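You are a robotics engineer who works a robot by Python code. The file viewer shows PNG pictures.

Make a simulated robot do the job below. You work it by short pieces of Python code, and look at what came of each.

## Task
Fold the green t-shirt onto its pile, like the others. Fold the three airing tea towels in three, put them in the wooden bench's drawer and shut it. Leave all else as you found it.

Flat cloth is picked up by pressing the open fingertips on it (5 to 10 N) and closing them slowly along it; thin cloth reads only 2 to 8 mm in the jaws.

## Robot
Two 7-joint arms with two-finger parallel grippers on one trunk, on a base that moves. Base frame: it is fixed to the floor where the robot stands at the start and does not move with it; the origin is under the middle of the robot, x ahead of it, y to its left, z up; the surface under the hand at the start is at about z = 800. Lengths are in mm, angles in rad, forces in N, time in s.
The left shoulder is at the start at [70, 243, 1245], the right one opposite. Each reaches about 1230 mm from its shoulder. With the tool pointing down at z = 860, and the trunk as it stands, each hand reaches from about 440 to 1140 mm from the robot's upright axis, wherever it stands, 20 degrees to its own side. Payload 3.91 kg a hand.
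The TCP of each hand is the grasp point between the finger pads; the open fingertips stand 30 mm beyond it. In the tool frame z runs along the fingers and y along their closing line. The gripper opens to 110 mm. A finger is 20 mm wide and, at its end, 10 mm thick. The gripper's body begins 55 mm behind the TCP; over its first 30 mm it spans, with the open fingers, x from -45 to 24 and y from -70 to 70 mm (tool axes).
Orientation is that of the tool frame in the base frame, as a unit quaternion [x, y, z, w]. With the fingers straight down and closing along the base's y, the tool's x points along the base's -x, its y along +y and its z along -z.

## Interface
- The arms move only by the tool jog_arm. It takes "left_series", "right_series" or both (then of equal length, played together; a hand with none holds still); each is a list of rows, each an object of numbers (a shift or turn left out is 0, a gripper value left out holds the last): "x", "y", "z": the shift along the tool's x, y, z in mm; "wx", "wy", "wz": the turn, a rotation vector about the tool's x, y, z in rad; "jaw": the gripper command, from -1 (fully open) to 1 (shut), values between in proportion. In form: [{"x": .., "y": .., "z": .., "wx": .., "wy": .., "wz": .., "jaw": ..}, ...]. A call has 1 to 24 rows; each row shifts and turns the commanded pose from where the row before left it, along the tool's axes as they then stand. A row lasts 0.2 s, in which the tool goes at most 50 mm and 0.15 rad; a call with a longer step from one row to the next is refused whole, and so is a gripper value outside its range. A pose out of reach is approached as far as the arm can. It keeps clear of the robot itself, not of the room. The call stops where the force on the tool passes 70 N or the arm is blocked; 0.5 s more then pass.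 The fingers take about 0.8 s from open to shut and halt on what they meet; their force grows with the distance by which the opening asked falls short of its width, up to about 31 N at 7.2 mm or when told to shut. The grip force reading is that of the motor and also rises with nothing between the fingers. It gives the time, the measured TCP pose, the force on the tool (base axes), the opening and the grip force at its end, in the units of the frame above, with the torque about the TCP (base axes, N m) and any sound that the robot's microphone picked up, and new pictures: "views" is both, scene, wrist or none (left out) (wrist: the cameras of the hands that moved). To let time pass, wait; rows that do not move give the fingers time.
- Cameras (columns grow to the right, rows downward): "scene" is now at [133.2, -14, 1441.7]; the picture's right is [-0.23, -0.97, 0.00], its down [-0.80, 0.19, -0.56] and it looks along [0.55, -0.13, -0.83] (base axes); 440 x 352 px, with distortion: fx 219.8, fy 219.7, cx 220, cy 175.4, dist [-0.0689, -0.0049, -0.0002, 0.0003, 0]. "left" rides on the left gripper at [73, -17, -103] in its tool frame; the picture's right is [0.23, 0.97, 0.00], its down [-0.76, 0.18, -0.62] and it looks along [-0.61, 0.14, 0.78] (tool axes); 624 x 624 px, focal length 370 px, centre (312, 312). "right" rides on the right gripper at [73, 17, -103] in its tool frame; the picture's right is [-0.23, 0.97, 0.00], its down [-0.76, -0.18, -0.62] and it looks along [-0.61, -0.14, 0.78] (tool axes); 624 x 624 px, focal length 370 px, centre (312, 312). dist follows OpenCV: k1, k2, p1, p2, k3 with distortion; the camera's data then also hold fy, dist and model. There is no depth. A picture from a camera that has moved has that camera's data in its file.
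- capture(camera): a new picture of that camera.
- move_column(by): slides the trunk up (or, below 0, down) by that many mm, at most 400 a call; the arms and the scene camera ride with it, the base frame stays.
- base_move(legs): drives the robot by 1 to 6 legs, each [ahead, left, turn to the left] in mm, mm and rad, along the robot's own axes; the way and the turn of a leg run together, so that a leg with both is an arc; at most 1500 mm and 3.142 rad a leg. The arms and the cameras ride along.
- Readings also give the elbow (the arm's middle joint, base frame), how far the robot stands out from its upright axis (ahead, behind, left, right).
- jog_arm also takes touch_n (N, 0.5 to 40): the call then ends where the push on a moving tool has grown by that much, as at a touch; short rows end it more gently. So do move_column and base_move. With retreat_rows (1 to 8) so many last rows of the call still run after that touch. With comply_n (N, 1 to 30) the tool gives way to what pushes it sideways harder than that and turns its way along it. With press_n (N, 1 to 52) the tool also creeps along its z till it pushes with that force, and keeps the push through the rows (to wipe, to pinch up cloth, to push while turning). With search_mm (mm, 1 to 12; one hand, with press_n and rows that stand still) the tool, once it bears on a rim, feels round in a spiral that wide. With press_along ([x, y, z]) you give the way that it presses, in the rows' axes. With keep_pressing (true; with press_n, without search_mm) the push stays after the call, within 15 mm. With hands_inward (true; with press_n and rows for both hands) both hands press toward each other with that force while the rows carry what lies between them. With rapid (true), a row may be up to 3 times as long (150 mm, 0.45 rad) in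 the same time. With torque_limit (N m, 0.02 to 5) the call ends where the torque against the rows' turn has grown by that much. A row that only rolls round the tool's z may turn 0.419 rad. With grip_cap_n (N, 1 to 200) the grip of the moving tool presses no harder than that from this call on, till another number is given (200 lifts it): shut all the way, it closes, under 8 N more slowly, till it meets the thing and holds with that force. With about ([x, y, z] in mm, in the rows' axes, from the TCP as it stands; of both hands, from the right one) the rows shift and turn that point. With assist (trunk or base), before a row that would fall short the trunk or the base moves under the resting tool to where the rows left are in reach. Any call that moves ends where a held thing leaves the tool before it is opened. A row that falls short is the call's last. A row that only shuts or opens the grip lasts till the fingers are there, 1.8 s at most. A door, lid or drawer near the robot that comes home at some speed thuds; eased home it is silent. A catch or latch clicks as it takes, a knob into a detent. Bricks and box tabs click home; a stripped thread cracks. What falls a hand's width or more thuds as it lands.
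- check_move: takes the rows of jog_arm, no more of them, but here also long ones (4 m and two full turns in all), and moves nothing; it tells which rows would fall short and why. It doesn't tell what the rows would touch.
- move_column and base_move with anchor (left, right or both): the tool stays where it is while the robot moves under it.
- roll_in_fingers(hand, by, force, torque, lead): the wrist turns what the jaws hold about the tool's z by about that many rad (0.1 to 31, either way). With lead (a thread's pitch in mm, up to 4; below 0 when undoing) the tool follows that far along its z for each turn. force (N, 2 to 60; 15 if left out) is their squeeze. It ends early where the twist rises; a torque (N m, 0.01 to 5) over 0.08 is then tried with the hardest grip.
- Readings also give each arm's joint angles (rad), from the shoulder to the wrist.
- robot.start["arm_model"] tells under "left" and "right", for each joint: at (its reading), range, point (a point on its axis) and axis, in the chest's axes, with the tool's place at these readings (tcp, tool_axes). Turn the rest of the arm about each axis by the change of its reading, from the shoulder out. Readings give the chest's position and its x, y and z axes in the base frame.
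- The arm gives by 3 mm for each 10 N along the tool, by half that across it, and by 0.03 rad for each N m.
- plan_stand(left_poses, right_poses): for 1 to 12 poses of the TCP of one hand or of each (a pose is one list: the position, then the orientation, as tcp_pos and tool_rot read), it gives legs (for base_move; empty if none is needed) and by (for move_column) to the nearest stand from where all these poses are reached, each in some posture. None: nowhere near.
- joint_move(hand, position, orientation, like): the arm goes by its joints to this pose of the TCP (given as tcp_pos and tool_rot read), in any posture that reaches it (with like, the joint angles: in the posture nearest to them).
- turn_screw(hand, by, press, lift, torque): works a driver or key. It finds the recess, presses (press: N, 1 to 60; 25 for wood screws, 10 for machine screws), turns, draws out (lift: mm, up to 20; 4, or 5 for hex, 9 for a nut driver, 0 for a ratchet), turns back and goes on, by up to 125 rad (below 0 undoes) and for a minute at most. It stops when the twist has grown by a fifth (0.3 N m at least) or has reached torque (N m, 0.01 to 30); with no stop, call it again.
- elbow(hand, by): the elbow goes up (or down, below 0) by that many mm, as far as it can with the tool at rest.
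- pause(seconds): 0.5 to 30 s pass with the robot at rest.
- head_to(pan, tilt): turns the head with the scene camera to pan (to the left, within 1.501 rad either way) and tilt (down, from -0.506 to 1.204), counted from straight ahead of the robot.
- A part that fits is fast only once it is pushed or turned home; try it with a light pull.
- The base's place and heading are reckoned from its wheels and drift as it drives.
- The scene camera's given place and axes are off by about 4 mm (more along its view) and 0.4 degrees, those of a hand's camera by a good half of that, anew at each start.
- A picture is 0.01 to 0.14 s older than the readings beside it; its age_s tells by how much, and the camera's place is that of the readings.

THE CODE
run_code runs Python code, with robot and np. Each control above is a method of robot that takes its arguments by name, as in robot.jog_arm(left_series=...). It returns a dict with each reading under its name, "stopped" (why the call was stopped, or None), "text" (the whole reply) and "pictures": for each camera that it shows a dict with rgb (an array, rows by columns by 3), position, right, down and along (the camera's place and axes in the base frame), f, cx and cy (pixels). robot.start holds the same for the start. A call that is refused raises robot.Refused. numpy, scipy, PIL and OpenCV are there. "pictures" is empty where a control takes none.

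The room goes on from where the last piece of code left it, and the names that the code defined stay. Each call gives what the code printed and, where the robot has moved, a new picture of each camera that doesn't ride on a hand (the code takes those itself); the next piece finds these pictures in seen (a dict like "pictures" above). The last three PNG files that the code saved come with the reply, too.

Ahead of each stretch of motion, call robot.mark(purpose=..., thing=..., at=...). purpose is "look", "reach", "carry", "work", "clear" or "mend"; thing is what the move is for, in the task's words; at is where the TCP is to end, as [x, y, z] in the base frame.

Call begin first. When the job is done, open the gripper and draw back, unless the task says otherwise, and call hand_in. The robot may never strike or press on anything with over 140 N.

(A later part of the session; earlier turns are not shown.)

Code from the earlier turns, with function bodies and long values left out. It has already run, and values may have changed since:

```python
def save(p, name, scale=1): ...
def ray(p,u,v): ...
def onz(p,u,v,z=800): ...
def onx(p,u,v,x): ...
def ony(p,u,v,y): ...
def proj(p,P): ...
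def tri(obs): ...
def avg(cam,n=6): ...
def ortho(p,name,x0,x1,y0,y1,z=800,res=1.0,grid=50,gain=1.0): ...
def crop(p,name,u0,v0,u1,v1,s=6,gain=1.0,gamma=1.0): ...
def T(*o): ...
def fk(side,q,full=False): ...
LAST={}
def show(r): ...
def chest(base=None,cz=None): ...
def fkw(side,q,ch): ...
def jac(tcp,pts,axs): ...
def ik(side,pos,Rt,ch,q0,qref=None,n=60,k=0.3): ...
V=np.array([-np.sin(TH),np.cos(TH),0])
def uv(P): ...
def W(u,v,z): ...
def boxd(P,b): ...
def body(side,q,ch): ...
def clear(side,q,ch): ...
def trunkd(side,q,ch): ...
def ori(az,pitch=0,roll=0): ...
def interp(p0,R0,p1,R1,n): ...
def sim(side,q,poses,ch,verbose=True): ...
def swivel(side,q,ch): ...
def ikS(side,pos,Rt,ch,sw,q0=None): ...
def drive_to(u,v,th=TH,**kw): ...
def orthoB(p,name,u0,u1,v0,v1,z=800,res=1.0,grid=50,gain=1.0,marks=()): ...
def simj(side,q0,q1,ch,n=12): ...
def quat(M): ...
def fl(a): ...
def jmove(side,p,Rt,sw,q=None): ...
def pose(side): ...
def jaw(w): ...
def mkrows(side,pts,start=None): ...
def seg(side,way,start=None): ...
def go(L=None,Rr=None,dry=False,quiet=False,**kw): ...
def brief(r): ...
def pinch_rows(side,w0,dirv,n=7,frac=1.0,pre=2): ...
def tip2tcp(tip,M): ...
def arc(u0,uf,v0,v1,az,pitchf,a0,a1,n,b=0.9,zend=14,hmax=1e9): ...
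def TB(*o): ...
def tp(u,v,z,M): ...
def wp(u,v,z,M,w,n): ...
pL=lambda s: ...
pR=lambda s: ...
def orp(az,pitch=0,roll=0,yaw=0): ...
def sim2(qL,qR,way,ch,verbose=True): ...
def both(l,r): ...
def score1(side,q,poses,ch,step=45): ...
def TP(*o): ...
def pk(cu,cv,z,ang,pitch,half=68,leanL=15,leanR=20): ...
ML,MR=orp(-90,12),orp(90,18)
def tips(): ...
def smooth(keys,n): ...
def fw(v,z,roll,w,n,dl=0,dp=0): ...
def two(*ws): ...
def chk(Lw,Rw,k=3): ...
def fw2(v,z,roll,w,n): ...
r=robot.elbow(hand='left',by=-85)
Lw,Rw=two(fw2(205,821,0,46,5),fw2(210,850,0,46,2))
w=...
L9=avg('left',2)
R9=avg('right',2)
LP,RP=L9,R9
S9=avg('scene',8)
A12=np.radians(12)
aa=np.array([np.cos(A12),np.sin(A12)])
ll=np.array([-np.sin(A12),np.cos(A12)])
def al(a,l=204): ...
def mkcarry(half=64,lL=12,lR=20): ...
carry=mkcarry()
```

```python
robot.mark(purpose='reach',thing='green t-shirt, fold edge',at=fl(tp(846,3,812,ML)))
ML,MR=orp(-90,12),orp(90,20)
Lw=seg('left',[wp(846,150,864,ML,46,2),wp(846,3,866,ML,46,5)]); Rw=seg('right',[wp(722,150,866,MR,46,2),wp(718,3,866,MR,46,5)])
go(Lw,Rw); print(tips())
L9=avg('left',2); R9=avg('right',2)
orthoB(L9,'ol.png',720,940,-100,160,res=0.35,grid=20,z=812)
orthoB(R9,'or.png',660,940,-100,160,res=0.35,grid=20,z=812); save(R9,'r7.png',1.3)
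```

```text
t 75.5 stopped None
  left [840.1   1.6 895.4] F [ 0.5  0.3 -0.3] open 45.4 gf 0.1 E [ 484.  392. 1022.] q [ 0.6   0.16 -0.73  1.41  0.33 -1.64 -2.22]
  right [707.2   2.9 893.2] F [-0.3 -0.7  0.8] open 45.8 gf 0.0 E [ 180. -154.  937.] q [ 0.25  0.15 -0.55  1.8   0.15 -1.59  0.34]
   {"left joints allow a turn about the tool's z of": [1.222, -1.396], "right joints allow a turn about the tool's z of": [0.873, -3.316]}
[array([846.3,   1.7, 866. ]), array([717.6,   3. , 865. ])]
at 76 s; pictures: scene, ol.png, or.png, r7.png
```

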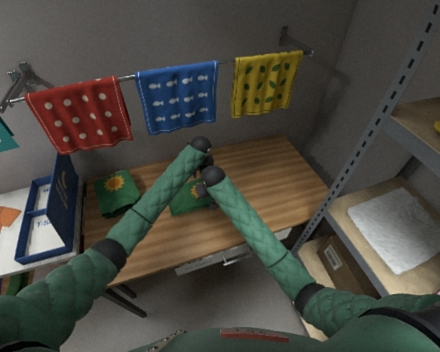

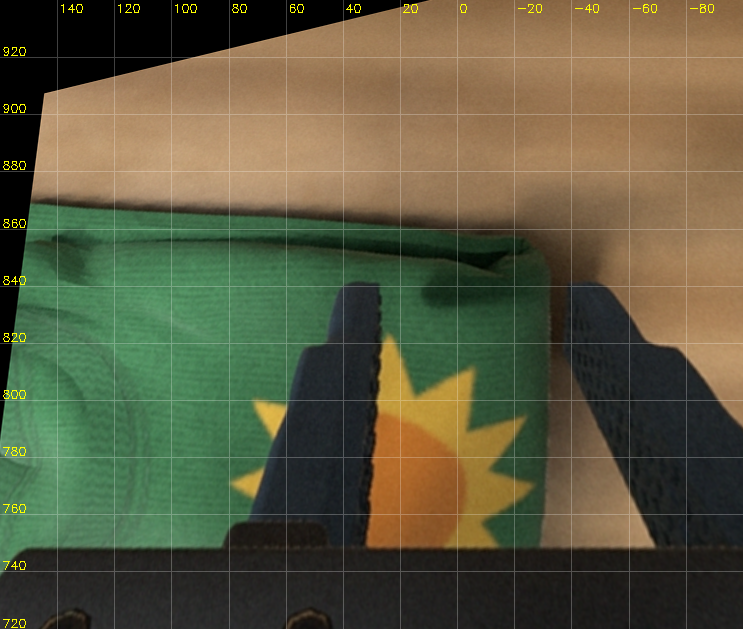

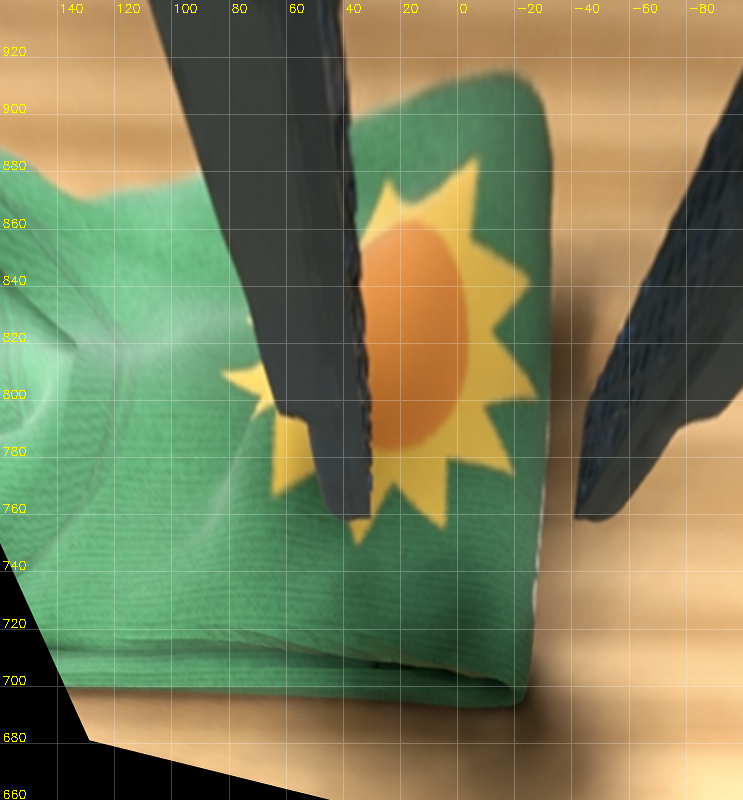

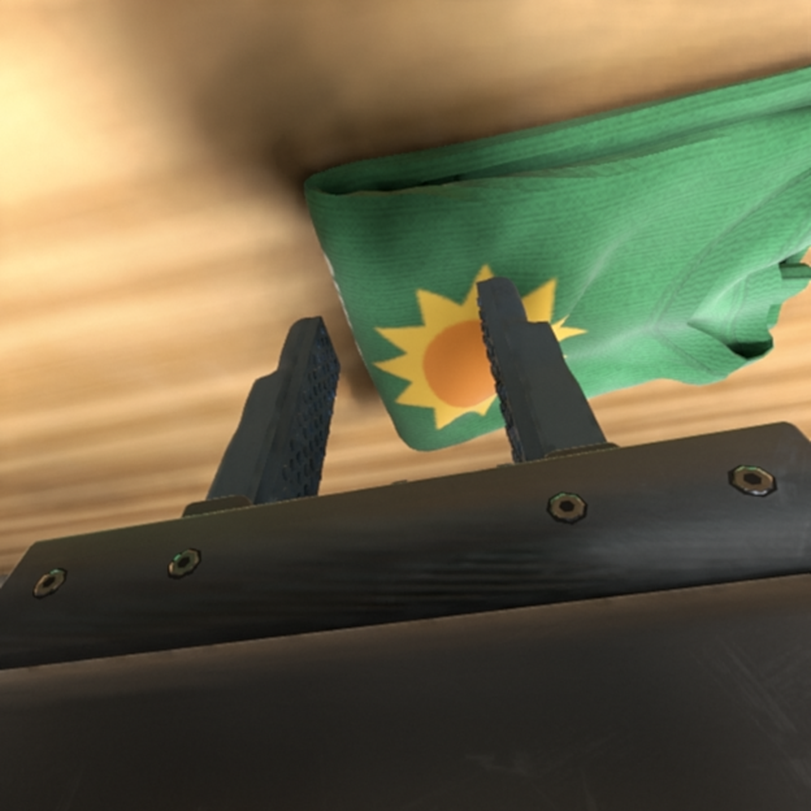

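```python
ML,MR=orp(-90,12,4),orp(90,18,4)
robot.mark(purpose='reach',thing='green t-shirt, fold edge',at=fl(tp(843,-2,806,ML)))
go(seg('left',[wp(843,-22,845,ML,46,2),wp(841,-22,815,ML,46,4)]),seg('right',[wp(718,-19,846,MR,46,2),wp(716,-19,816,MR,46,4)])); print(tips())
r=robot.jog_arm(left_series=[{}]*4,right_series=[{}]*4,press_n=6); LAST.update(r); brief(r); print(tips())
L7=avg('left',1); R7=avg('right',1); save(L7,'l7.png',1.3); save(R7,'r7.png',1.3)
```

```text
t 77.3 stopped None
  left [834.7 -23.2 844.8] F [0.2 0.3 1. ] open 45.8 gf 0.1 E [ 482.  365. 1022.] q [ 0.61  0.11 -0.79  1.28  0.28 -1.59 -2.2 ]
  right [706.7 -21.3 844.7] F [-0.3 -0.3  1.1] open 45.8 gf 0.0 E [ 166. -161.  935.] q [ 0.23  0.16 -0.5   1.72  0.22 -1.51  0.3 ]
   {"left joints allow a turn about the tool's z of": [1.222, -1.222], "right joints allow a turn about the tool's z of": [1.047, -2.967]}
[array([841. , -21.4, 815.5]), array([715.9, -19.5, 816.2])]
t 78.7 stopped None
  left [836.  -22.6 840.5] F [-0.1 -0.   1.7] open 45.4 gf 0.1 E [ 482.  364. 1023.] q [ 0.61  0.11 -0.79  1.27  0.28 -1.58 -2.21]
  right [707.8 -20.7 841.4] F [ 0.  -0.6  1.4] open 45.4 gf 0.1 E [ 167. -160.  935.] q [ 0.23  0.16 -0.5   1.71  0.22 -1.51  0.3 ]
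   {'left_mean force': [0.01, 0.23, 1.34], 'right_mean force': [-0.3, -0.31, 1.13], "left joints allow a turn about the tool's z of": [1.222, -1.396], "right joints allow a turn about the tool's z of": [1.047, -2.967]}
[array([842.3, -20.7, 811.2]), array([717. , -18.9, 812.9])]
at 79 s; pictures: scene, l7.png, r7.png
```

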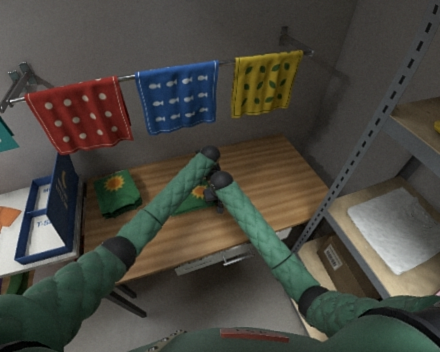

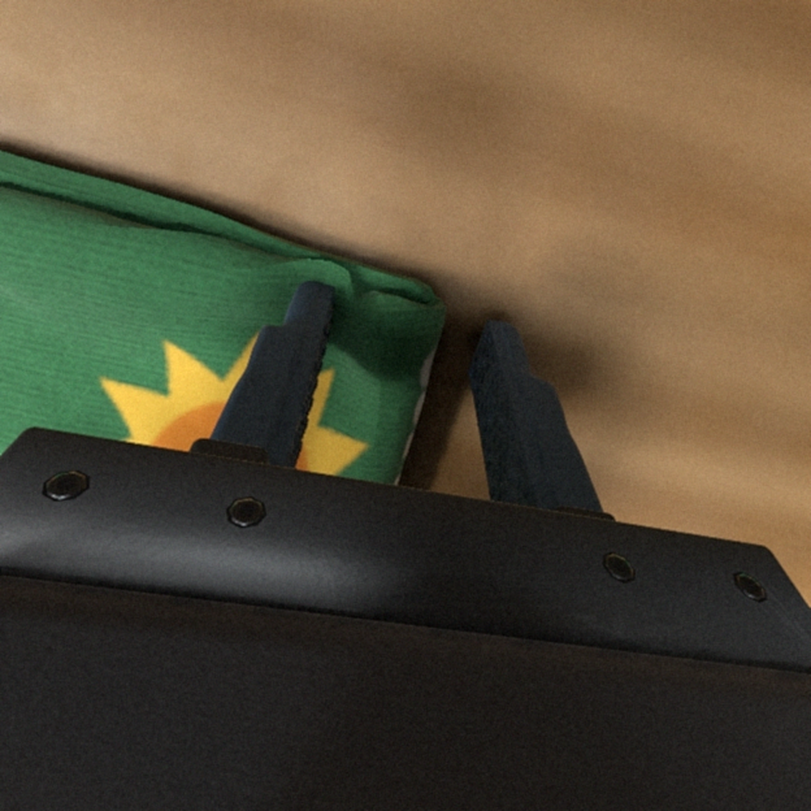

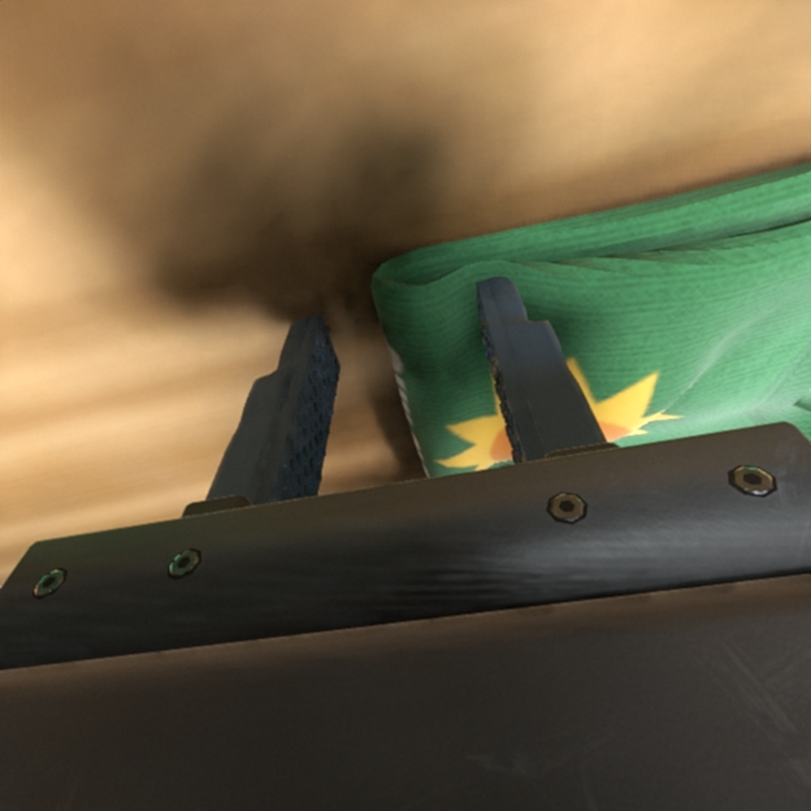

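```python
r=robot.jog_arm(left_series=pinch_rows('left',45,V,n=8,frac=0.85,pre=6),right_series=pinch_rows('right',45,V,n=8,frac=0.85,pre=6),press_n=7); LAST.update(r); brief(r); print(tips())
L7=avg('left',1); R7=avg('right',1); save(L7,'l7.png',1.3); save(R7,'r7.png',1.3)
```

```text
t 82.3 stopped None
  left [836.7  -4.1 838.6] F [-0.2 -2.1  6.8] open 8.6 gf 19.4 E [ 481.  380. 1020.] q [ 0.6   0.13 -0.79  1.3   0.29 -1.58 -2.22]
  right [709.9  -1.5 838.3] F [ 0.3 -2.   6.5] open 8.0 gf 10.5 E [ 170. -149.  934.] q [ 0.23  0.14 -0.52  1.7   0.21 -1.49  0.31]
   {'left_mean force': [-0.31, -2.04, 6.95], 'right_mean force': [-0.08, -2.13, 6.37], "left joints allow a turn about the tool's z of": [1.222, -1.222], "right joints allow a turn about the tool's z of": [0.873, -2.967]}
[array([843. ,  -2.1, 809.3]), array([719.3,   0.5, 809.9])]
at 82 s; pictures: scene, l7.png, r7.png
```

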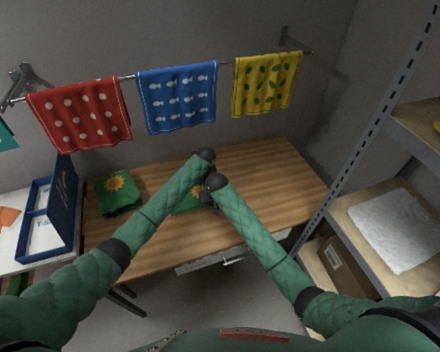

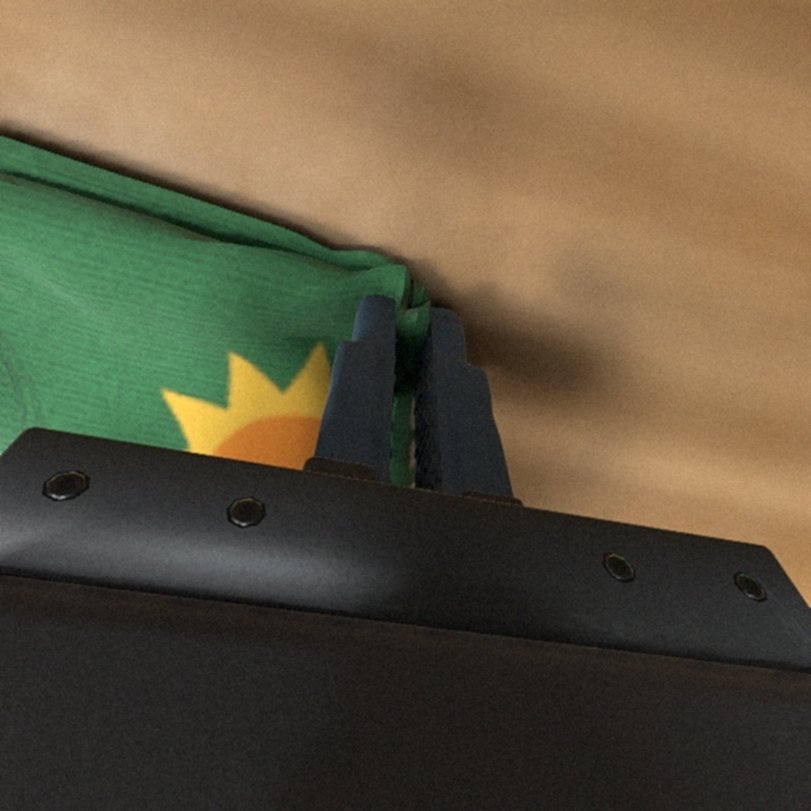

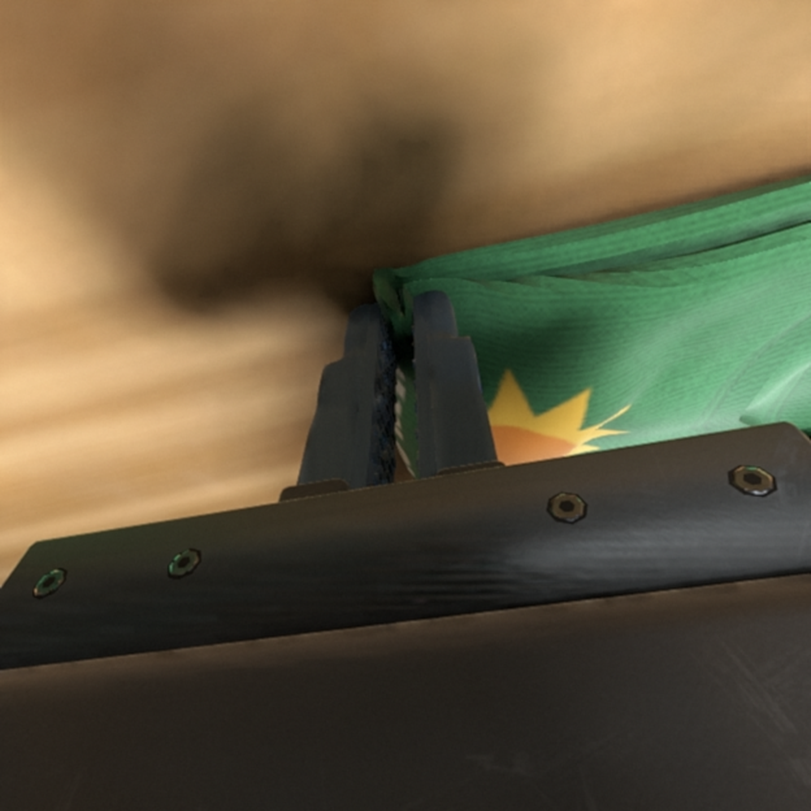

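```python
def pkrows(keys,n,w=None):
    K=smooth(keys,n); Lw=[];Rw=[]
    for k in K:
        b_=pk(k[0],k[1],k[2],k[3],k[4],62,k[5],k[6]); Lw.append((b_[0],b_[1],w)); Rw.append((b_[2],b_[3],w))
    return Lw,Rw
keys=[(781,-1,809.5,-90,-4,12,18),(780,15,850,-89,-3,13,19),(770,70,915,-78,5,15,20),(725,180,1005,-45,24,16,20),(722,290,1045,-8,39,16,20),(*al(815),1052,12,44,16,20)]
Lw,Rw=pkrows(keys,24)
for s,P in(('left',Lw),('right',Rw)):
    rows=mkrows(s,P); print(max(np.linalg.norm([r_['x'],r_['y'],r_['z']]) for r_ in rows),max(np.linalg.norm([r_['wx'],r_['wy'],r_['wz']]) for r_ in rows))
chk(Lw,Rw,4)
```

```text
25.37925081436386 0.12902787501863333
24.062669814150436 0.12902787501863328
L [832.  40. 909.] [ 0.57  0.21 -0.72  1.5   0.31 -1.68 -2.15] R [705.  30. 908.] [ 0.27  0.13 -0.57  1.81  0.17 -1.63  0.29] 
     EL [ 476.  425. 1016.] ER [ 190. -148.  939.] {'l.towels': 12, 'arms': 17}
L [812. 112. 965.] [ 0.46  0.29 -0.57  1.74  0.32 -1.72 -1.97] R [692.  74. 964.] [ 0.34  0.15 -0.71  1.89  0.14 -1.73  0.17] 
     EL [438. 482. 995.] ER [ 221. -160.  952.] {'l.towels': 11, 'arms': 26}
L [ 770.  189. 1014.] [ 0.3   0.34 -0.41  2.    0.25 -1.73 -1.72] R [ 668.  116. 1013.] [ 0.42  0.19 -0.86  2.    0.12 -1.77 -0.01] 
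     EL [374. 529. 970.] ER [ 248. -185.  969.] {'l.towels': 11, 'arms': 34}
L [ 740.  271. 1048.] [ 0.15  0.34 -0.26  2.18  0.09 -1.72 -1.45] R [ 673.  164. 1048.] [ 0.52  0.22 -1.    2.03  0.15 -1.65 -0.26] 
     EL [304. 553. 950.] ER [ 288. -210.  997.] {'arms': 34}
L [ 710.  351. 1068.] [ 0.03  0.31 -0.16  2.29 -0.19 -1.73 -1.18] R [ 696.  225. 1067.] [ 0.63  0.23 -1.1   1.99  0.28 -1.39 -0.56] 
     EL [244. 553. 936.] ER [ 329. -226. 1028.] {'arms': 33}
L [ 724.  417. 1073.] [ 0.03  0.28 -0.07  2.25 -0.37 -1.76 -1.02] R [ 751.  294. 1072.] [ 0.74  0.17 -1.15  1.81  0.48 -1.14 -0.84] 
     EL [241. 545. 933.] ER [ 384. -203. 1063.] {'arms': 35}
every row is in reach
at 82 s; pictures: scene
```

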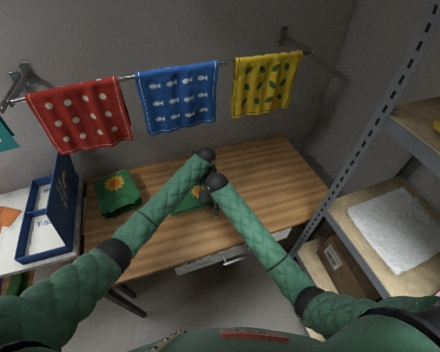

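```python
robot.mark(purpose='carry',thing='green t-shirt, onto its pile',at=fl(tp(*al(1035,266),872,orp(12,30))))
go(Lw,Rw); print(tips())
S9=avg('scene',8);L9=avg('left',2); R9=avg('right',2); save(L9,'l7.png',1.3); save(R9,'r7.png',1.3); crop(S9,'c8.png',50,120,210,260,s=6,gain=1.6)
```

```text
t 88.3 stopped None
  left [ 725.8  418.6 1069.7] F [ 0.6  0.2 -0.4] open 7.4 gf 15.9 E [238. 543. 931.] q [ 0.03  0.28 -0.08  2.25 -0.38 -1.75 -1.03]
  right [ 752.   295.4 1067.6] F [-1.4  0.4  1.3] open 7.0 gf 6.3 E [ 385. -203. 1062.] q [ 0.74  0.17 -1.15  1.81  0.48 -1.14 -0.84]
   {"left joints allow a turn about the tool's z of": [2.967, -1.047], "right joints allow a turn about the tool's z of": [1.396, -2.967]}
[array([ 743.6,  430.7, 1048.9]), array([ 768.8,  309.5, 1047.1])]
at 89 s; pictures: scene, l7.png, r7.png, c8.png
```

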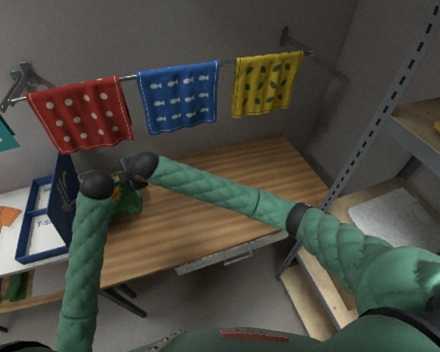

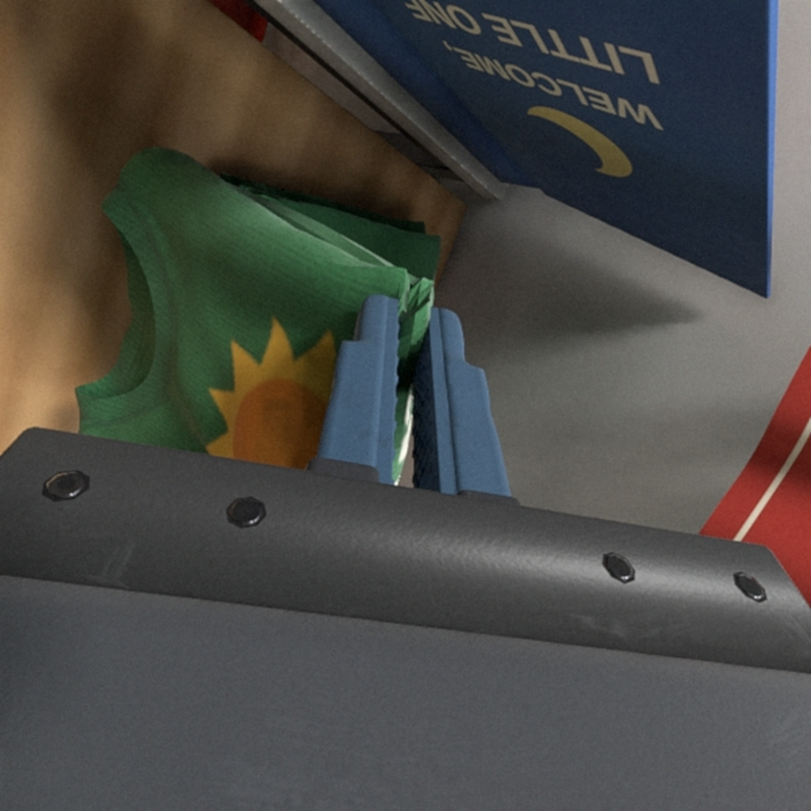

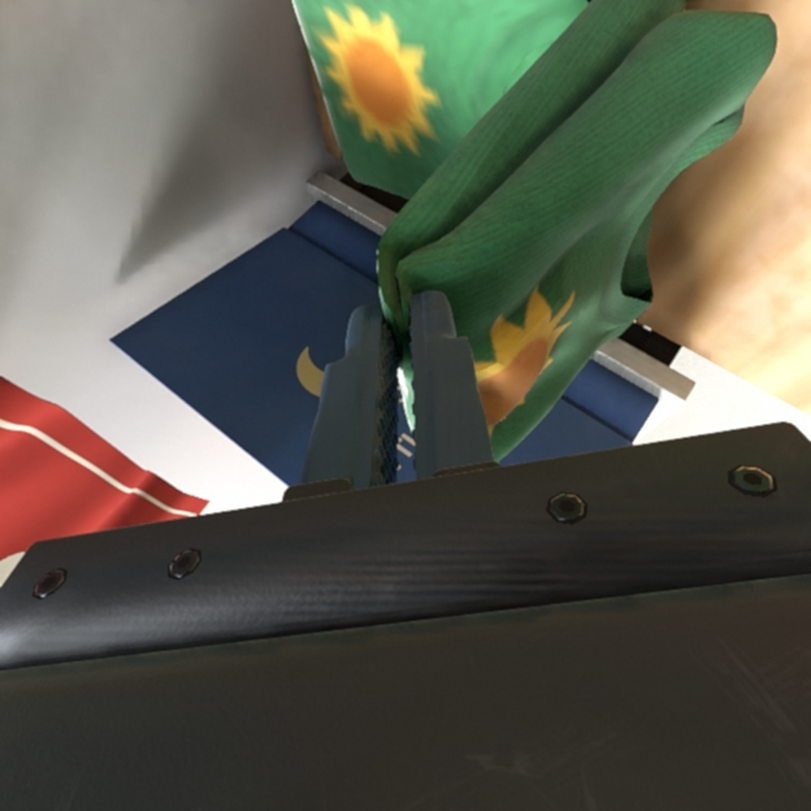

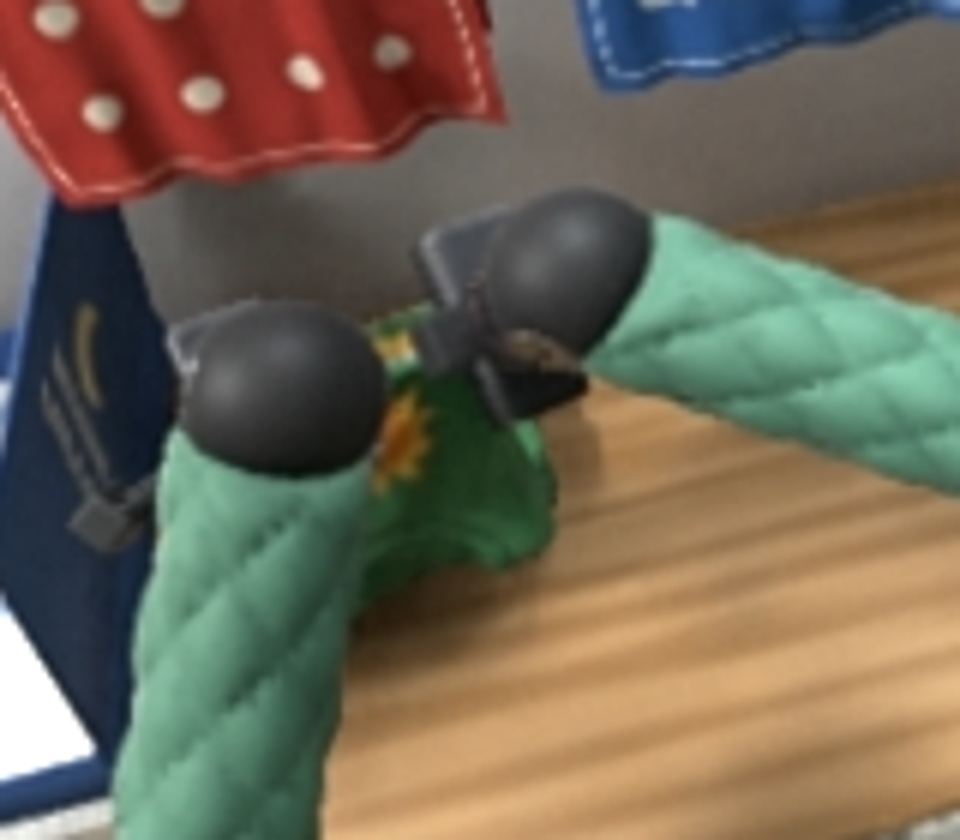

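```python
def TA(*o):
    X,e=tri([(p,u/1.3,v/1.3) for p,u,v in o]); x=uv(X); return np.round(x), 'a,l',np.round([x[:2]@aa,x[:2]@ll]), np.abs(e).max()
print('collar tip L',TA((L9,104,207),(R9,652,301)))
print('collar tip R',TA((L9,77,389),(R9,741,128)))
print('pile far left',TA((L9,440,237),(R9,350,178)))
print('lid far top',TA((L9,768,297),(R9,110,341)))
print('white table far corner',TA((L9,503,197),(R9,307,183)))
for t_ in tips(): print(t_[:2]@aa,t_[:2]@ll)
orthoB(R9,'or.png',760,1100,260,560,res=0.4,grid=20,z=853)
orthoB(L9,'ol.png',760,1100,260,560,res=0.4,grid=20,z=853)
```

```text
collar tip L (array([711., 429., 889.]), 'a,l', array([785., 272.]), np.float64(0.4))
collar tip R (array([723., 333., 869.]), 'a,l', array([776., 176.]), np.float64(0.8))
pile far left (array([989., 500., 857.]), 'a,l', array([1072.,  283.]), np.float64(2.3))
lid far top (array([1066.,  532., 1103.]), 'a,l', array([1153.,  299.]), np.float64(1.1))
white table far corner (array([1090.,  573.,  835.]), 'a,l', array([1185.,  334.]), np.float64(0.1))
816.8981211408669 266.68503834396427
816.3485437522463 142.8941745264195
at 89 s; pictures: or.png, ol.png
```

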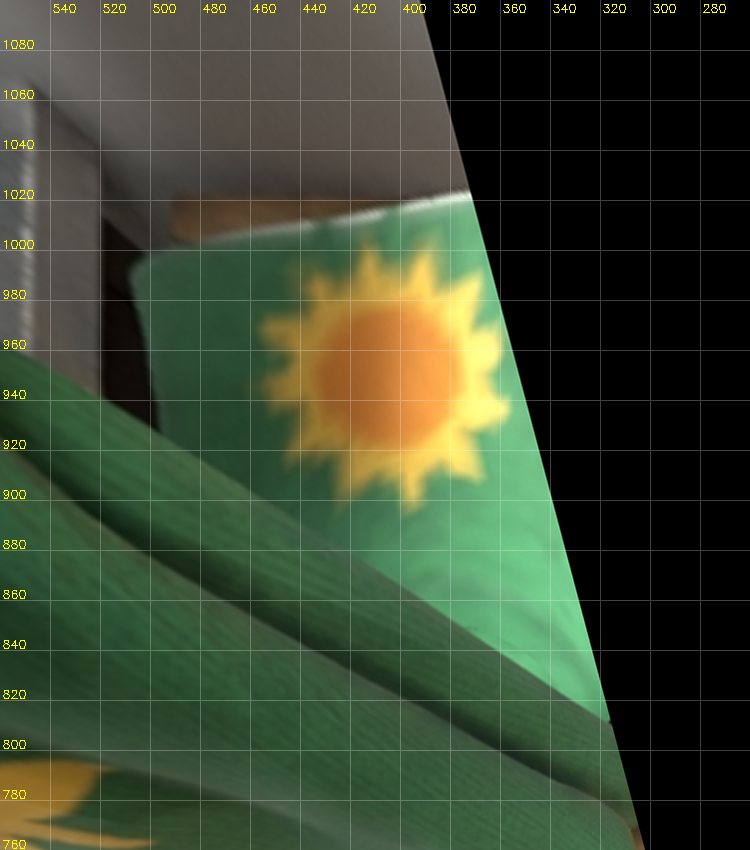

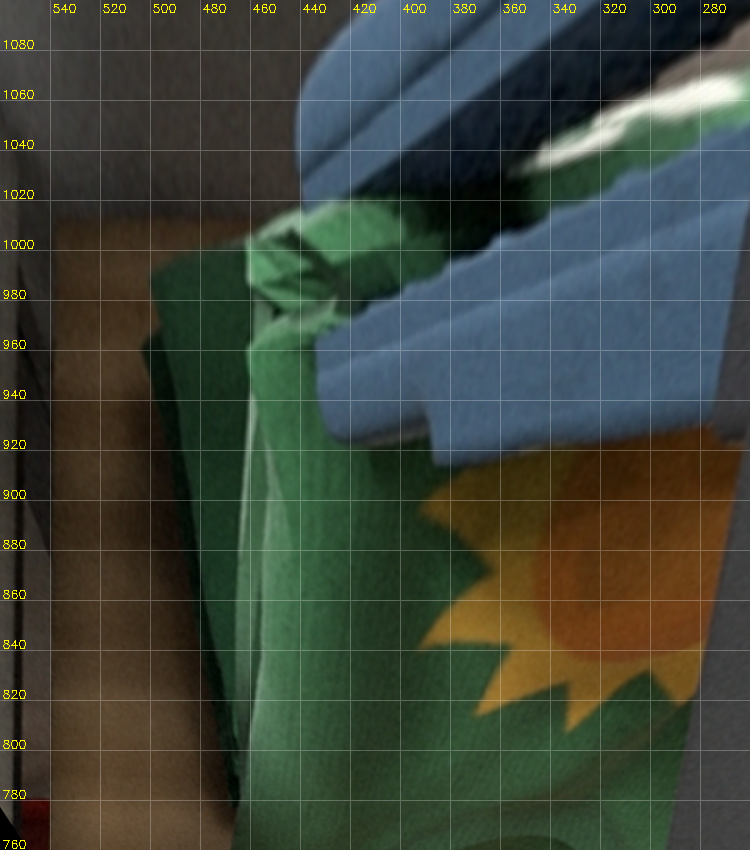

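```python
keys=[(*al(816.5,205),1048,12,44,16,20),(*al(860,196),1048,12,45,14,18),(*al(885,195),1034,12,45,14,18),(*al(960,200),955,12,45,14,18),(*al(1036,204),882,12,36,14,18)]
Lw,Rw=pkrows(keys,18)
def lidgap(P):
    x=uv(P); n=np.array([-(1100-883),-(592-533)]);n=n/np.linalg.norm(n)
    return (np.array([x[1]-592,x[2]-883])@n), np.round(x)
for i in range(0,18,3): print(lidgap(Lw[i][0]+Lw[i][1]@[73,-17,-103]))
print(lidgap(Lw[-1][0]+Lw[-1][1]@[73,-17,-103]))
chk(Lw,Rw,4)
```

```text
(np.float64(76.62717305229943), array([ 640.,  442., 1141.]))
(np.float64(74.29443285681668), array([ 684.,  447., 1131.]))
(np.float64(74.28858020307119), array([ 718.,  456., 1100.]))
(np.float64(74.94198057401759), array([ 749.,  465., 1063.]))
(np.float64(74.6244503944641), array([ 782.,  475., 1030.]))
(np.float64(71.03199878446729), array([ 822.,  485., 1005.]))
(np.float64(67.65535340684005), array([852., 493., 991.]))
L [ 786.  422. 1060.] [ 0.1   0.28 -0.05  2.13 -0.32 -1.66 -1.03] R [ 813.  299. 1060.] [ 0.78  0.11 -1.14  1.66  0.48 -1.08 -0.88] 
     EL [275. 537. 938.] ER [ 408. -180. 1078.] {'l.towels': 16, 'r.towels': -4, 'arms': 36}
L [ 831.  434. 1017.] [ 0.12  0.29 -0.04  1.99 -0.31 -1.55 -1.  ] R [ 858.  311. 1017.] [ 0.79  0.06 -1.15  1.49  0.49 -0.97 -0.93] 
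     EL [288. 538. 941.] ER [ 418. -153. 1081.] {'l.towels': 2, 'r.towels': -6, 'arms': 37}
L [872. 446. 969.] [ 0.15  0.29 -0.04  1.84 -0.3  -1.43 -0.97] R [899. 323. 968.] [ 0.8  -0.01 -1.16  1.3   0.52 -0.85 -1.  ] 
     EL [302. 536. 945.] ER [ 430. -119. 1086.] {'l.towels': 16, 'r.towels': 9, 'arms': 37}
L [919. 459. 926.] [ 0.23  0.3  -0.03  1.67 -0.24 -1.4  -1.  ] R [945. 335. 926.] [ 0.85 -0.11 -1.17  1.03  0.66 -0.79 -1.11] 
     EL [339. 528. 955.] ER [ 456.  -69. 1111.] {'l.lid': 27, 'l.towels': 16, 'r.towels': 4, 'arms': 37}
L [943. 465. 906.] [ 0.28  0.3  -0.03  1.57 -0.2  -1.4  -1.03] R [969. 342. 905.] [ 0.89 -0.18 -1.17  0.85  0.76 -0.78 -1.21] 
     EL [364. 522. 964.] ER [ 472.  -32. 1132.] {'l.lid': 20, 'l.towels': 17, 'r.towels': 15, 'r.trunk': 34, 'arms': 37}
every row is in reach
at 89 s; pictures: scene
```

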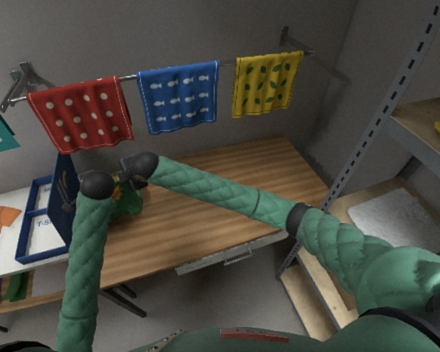

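```python
go(Lw[:9],Rw[:9]); print(tips())
S9=avg('scene',8);L9=avg('left',2); R9=avg('right',2); save(L9,'l7.png',1.3); save(R9,'r7.png',1.3); crop(S9,'c8.png',50,120,210,260,s=6,gain=1.6)
```

```text
t 91.3 stopped None
  left [ 841.1  437.4 1004.7] F [ 0.6 -0.3 -0.4] open 7.4 gf 15.7 E [290. 541. 941.] q [ 0.12  0.3  -0.05  1.96 -0.31 -1.52 -0.98]
  right [ 867.6  313.6 1005. ] F [-1.5  0.2  1.7] open 7.0 gf 6.3 E [ 421. -149. 1081.] q [ 0.79  0.06 -1.16  1.46  0.49 -0.93 -0.94]
   {"left joints allow a turn about the tool's z of": [2.967, -1.222], "right joints allow a turn about the tool's z of": [1.396, -2.967]}
[array([859.8, 448.8, 984.2]), array([885.5, 326.9, 985. ])]
at 91 s; pictures: scene, l7.png, r7.png, c8.png
```

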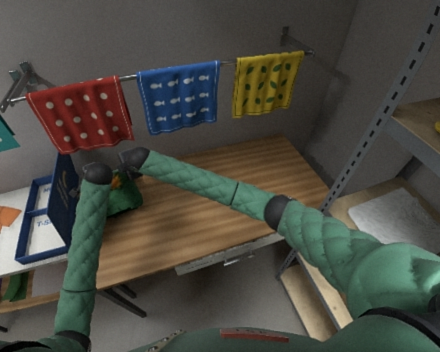

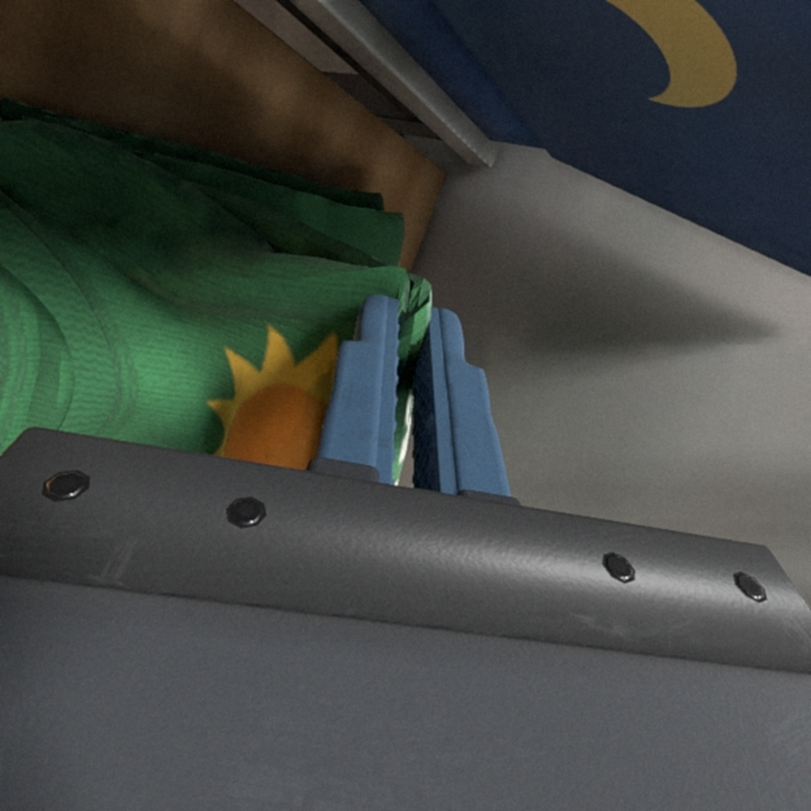

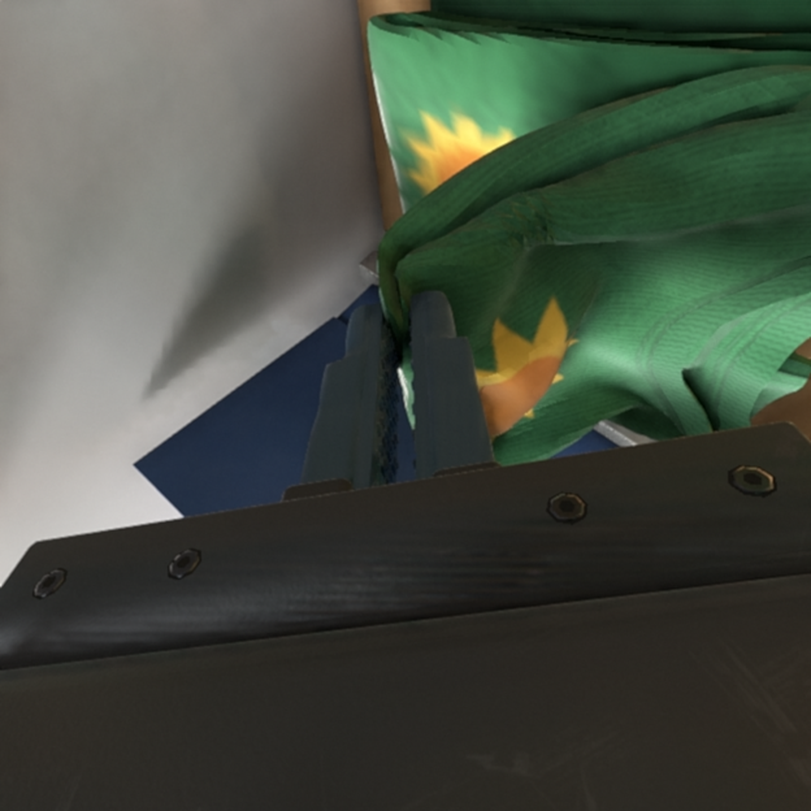

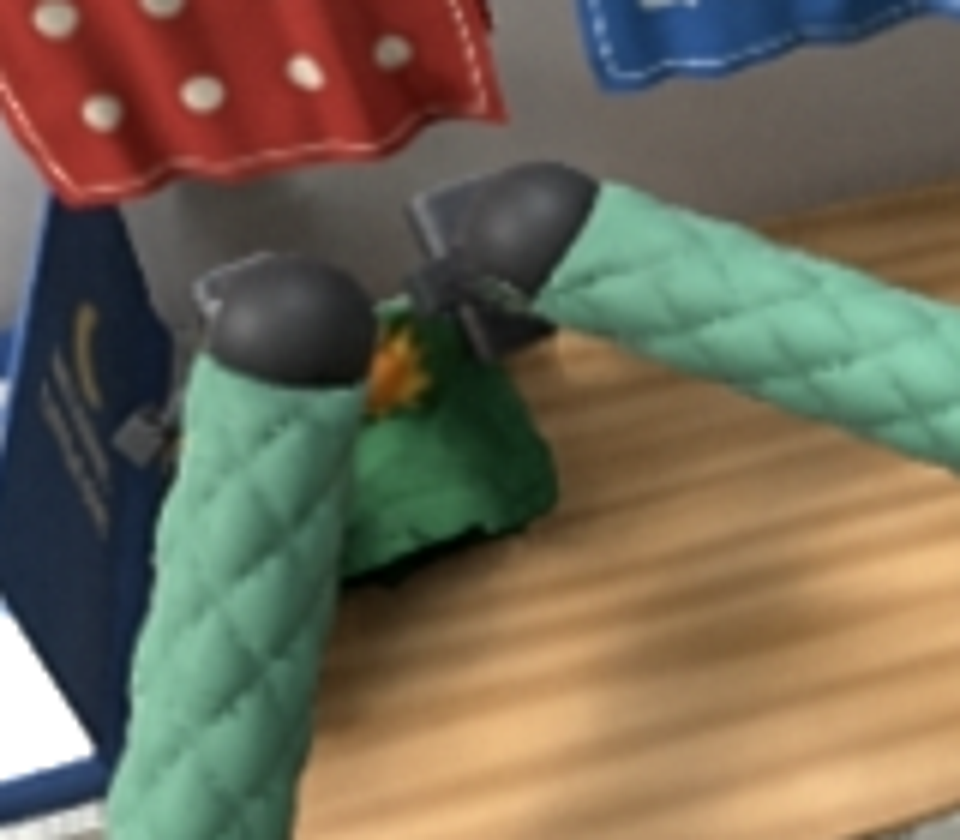

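```python
for n,p,u_,v_ in(('FR',R9,370,20),('FL',L9,402,214)):
    x=uv(onz(p,u_/1.3,v_/1.3,856)); print(n,x,x[:2]@aa,x[:2]@ll)
go(Lw[9:],Rw[9:]); print(tips())
S9=avg('scene',8);L9=avg('left',2); R9=avg('right',2); save(L9,'l7.png',1.3); save(R9,'r7.png',1.3); crop(S9,'c8.png',50,120,210,260,s=6,gain=1.6)
```

```text
FR [1016.97  332.93  856.  ] 1063.962864078706 114.21052866905183
FL [984.   499.51 856.  ] 1066.3551642464863 284.0059223610475
t 93.5 stopped None
  left [941.4 464.2 905.8] F [-0.5 -0.8  1.1] open 7.4 gf 16.2 E [362. 525. 963.] q [ 0.27  0.3  -0.04  1.58 -0.21 -1.41 -1.02]
  right [969.7 340.7 904.4] F [-1.1  0.4  3.6] open 7.0 gf 7.2 E [ 473.  -38. 1130.] q [ 0.89 -0.17 -1.17  0.88  0.75 -0.79 -1.19]
   {"left joints allow a turn about the tool's z of": [2.793, -1.92], "right joints allow a turn about the tool's z of": [1.396, -2.094]}
[array([956.5, 474.9, 882.2]), array([984.2, 353.1, 881.2])]
at 94 s; pictures: scene, l7.png, r7.png, c8.png
```

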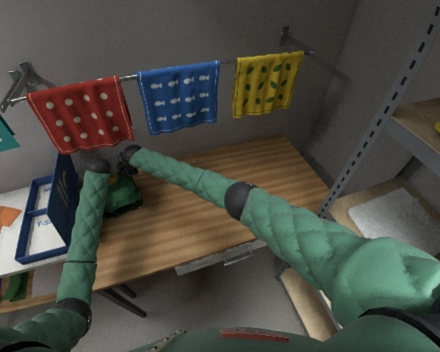

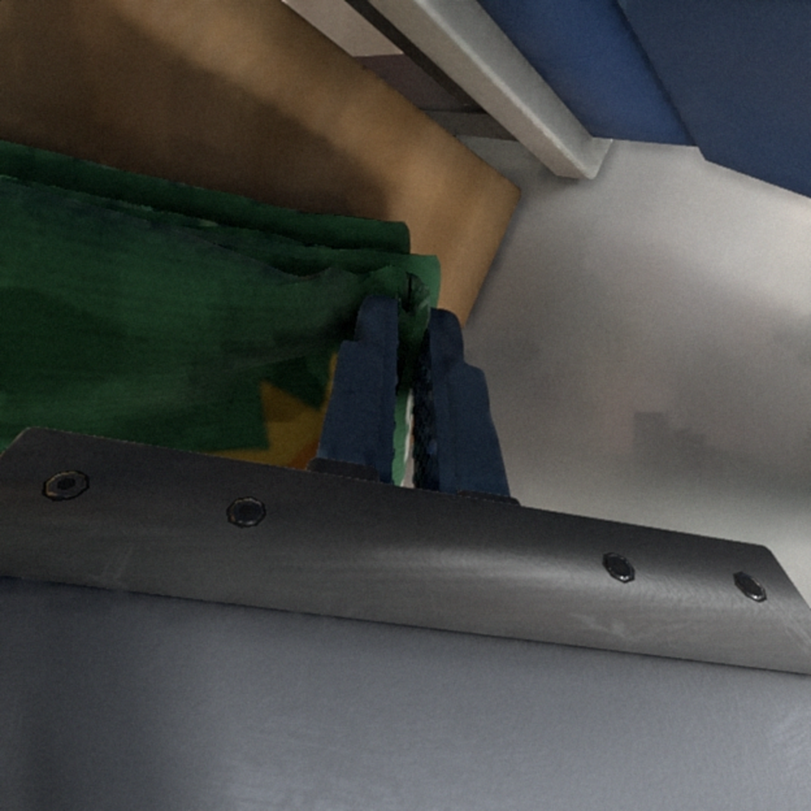

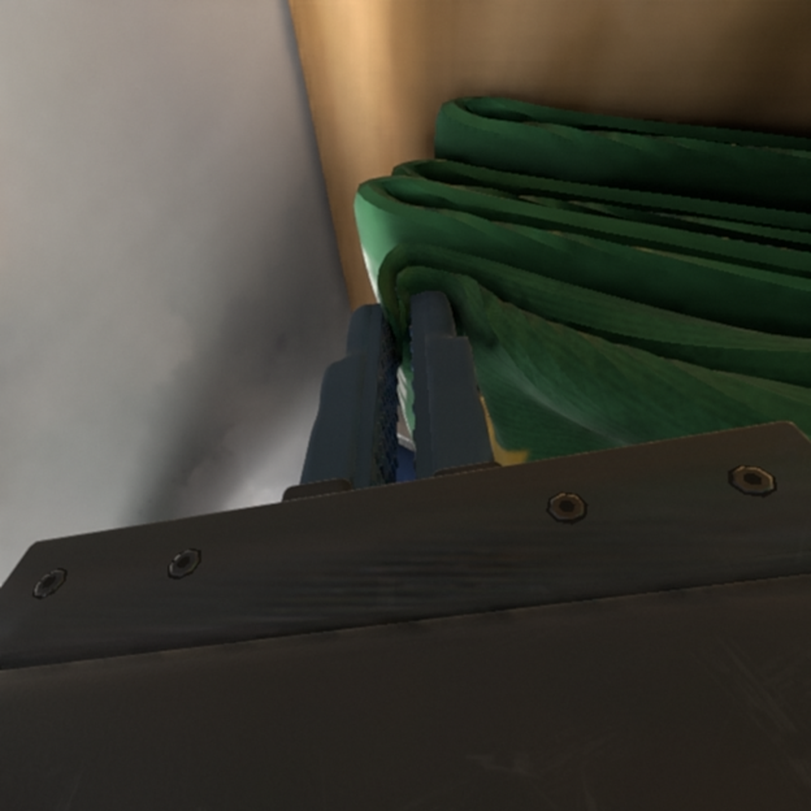

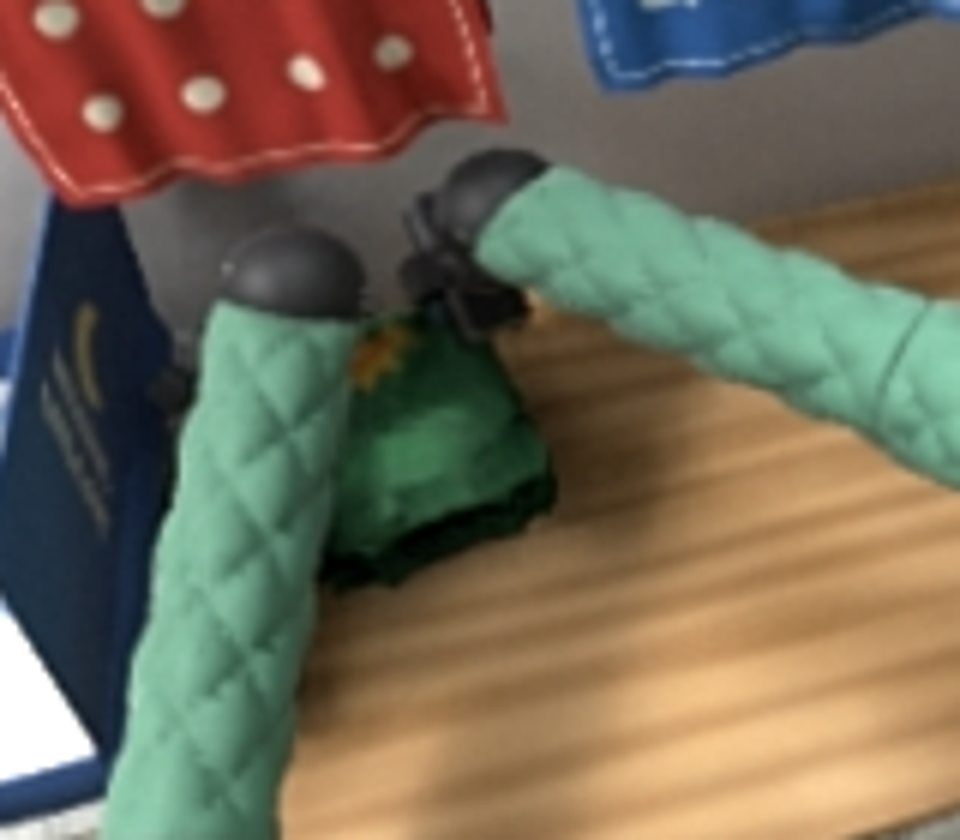

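```python
def pkw(a,l,z,p,w,n,lL=14,lR=18):
    b_=pk(*al(a,l),z,12,p,62,lL,lR); return (b_[0],b_[1],w,n),(b_[2],b_[3],w,n)
robot.mark(purpose='clear',thing='green t-shirt',at=fl(tp(*al(1000,266),935,orp(12,45))))
Lw,Rw=two(pkw(1043,203,884,35,22,2),pkw(1053,203,890,34,40,2))
go(Lw,Rw); print(tips())
L9=avg('left',1); R9=avg('right',1); save(L9,'l7.png',1.3); save(R9,'r7.png',1.3)
```

```text
t 95.0 stopped None
  left [960.6 468.3 914.4] F [-0.   0.1  1.5] open 39.7 gf 0.0 E [384. 523. 972.] q [ 0.32  0.3  -0.04  1.54 -0.18 -1.43 -1.05]
  right [987.8 344.5 913.4] F [-1.8 -0.5  2.7] open 39.7 gf 0.0 E [ 484.  -18. 1149.] q [ 0.92 -0.21 -1.15  0.79  0.81 -0.8  -1.25]
   {"left joints allow a turn about the tool's z of": [2.793, -2.094], "right joints allow a turn about the tool's z of": [1.571, -1.92]}
[array([975. , 478.6, 890.2]), array([1001.4,  357. ,  889.8])]
at 95 s; pictures: scene, l7.png, r7.png
```

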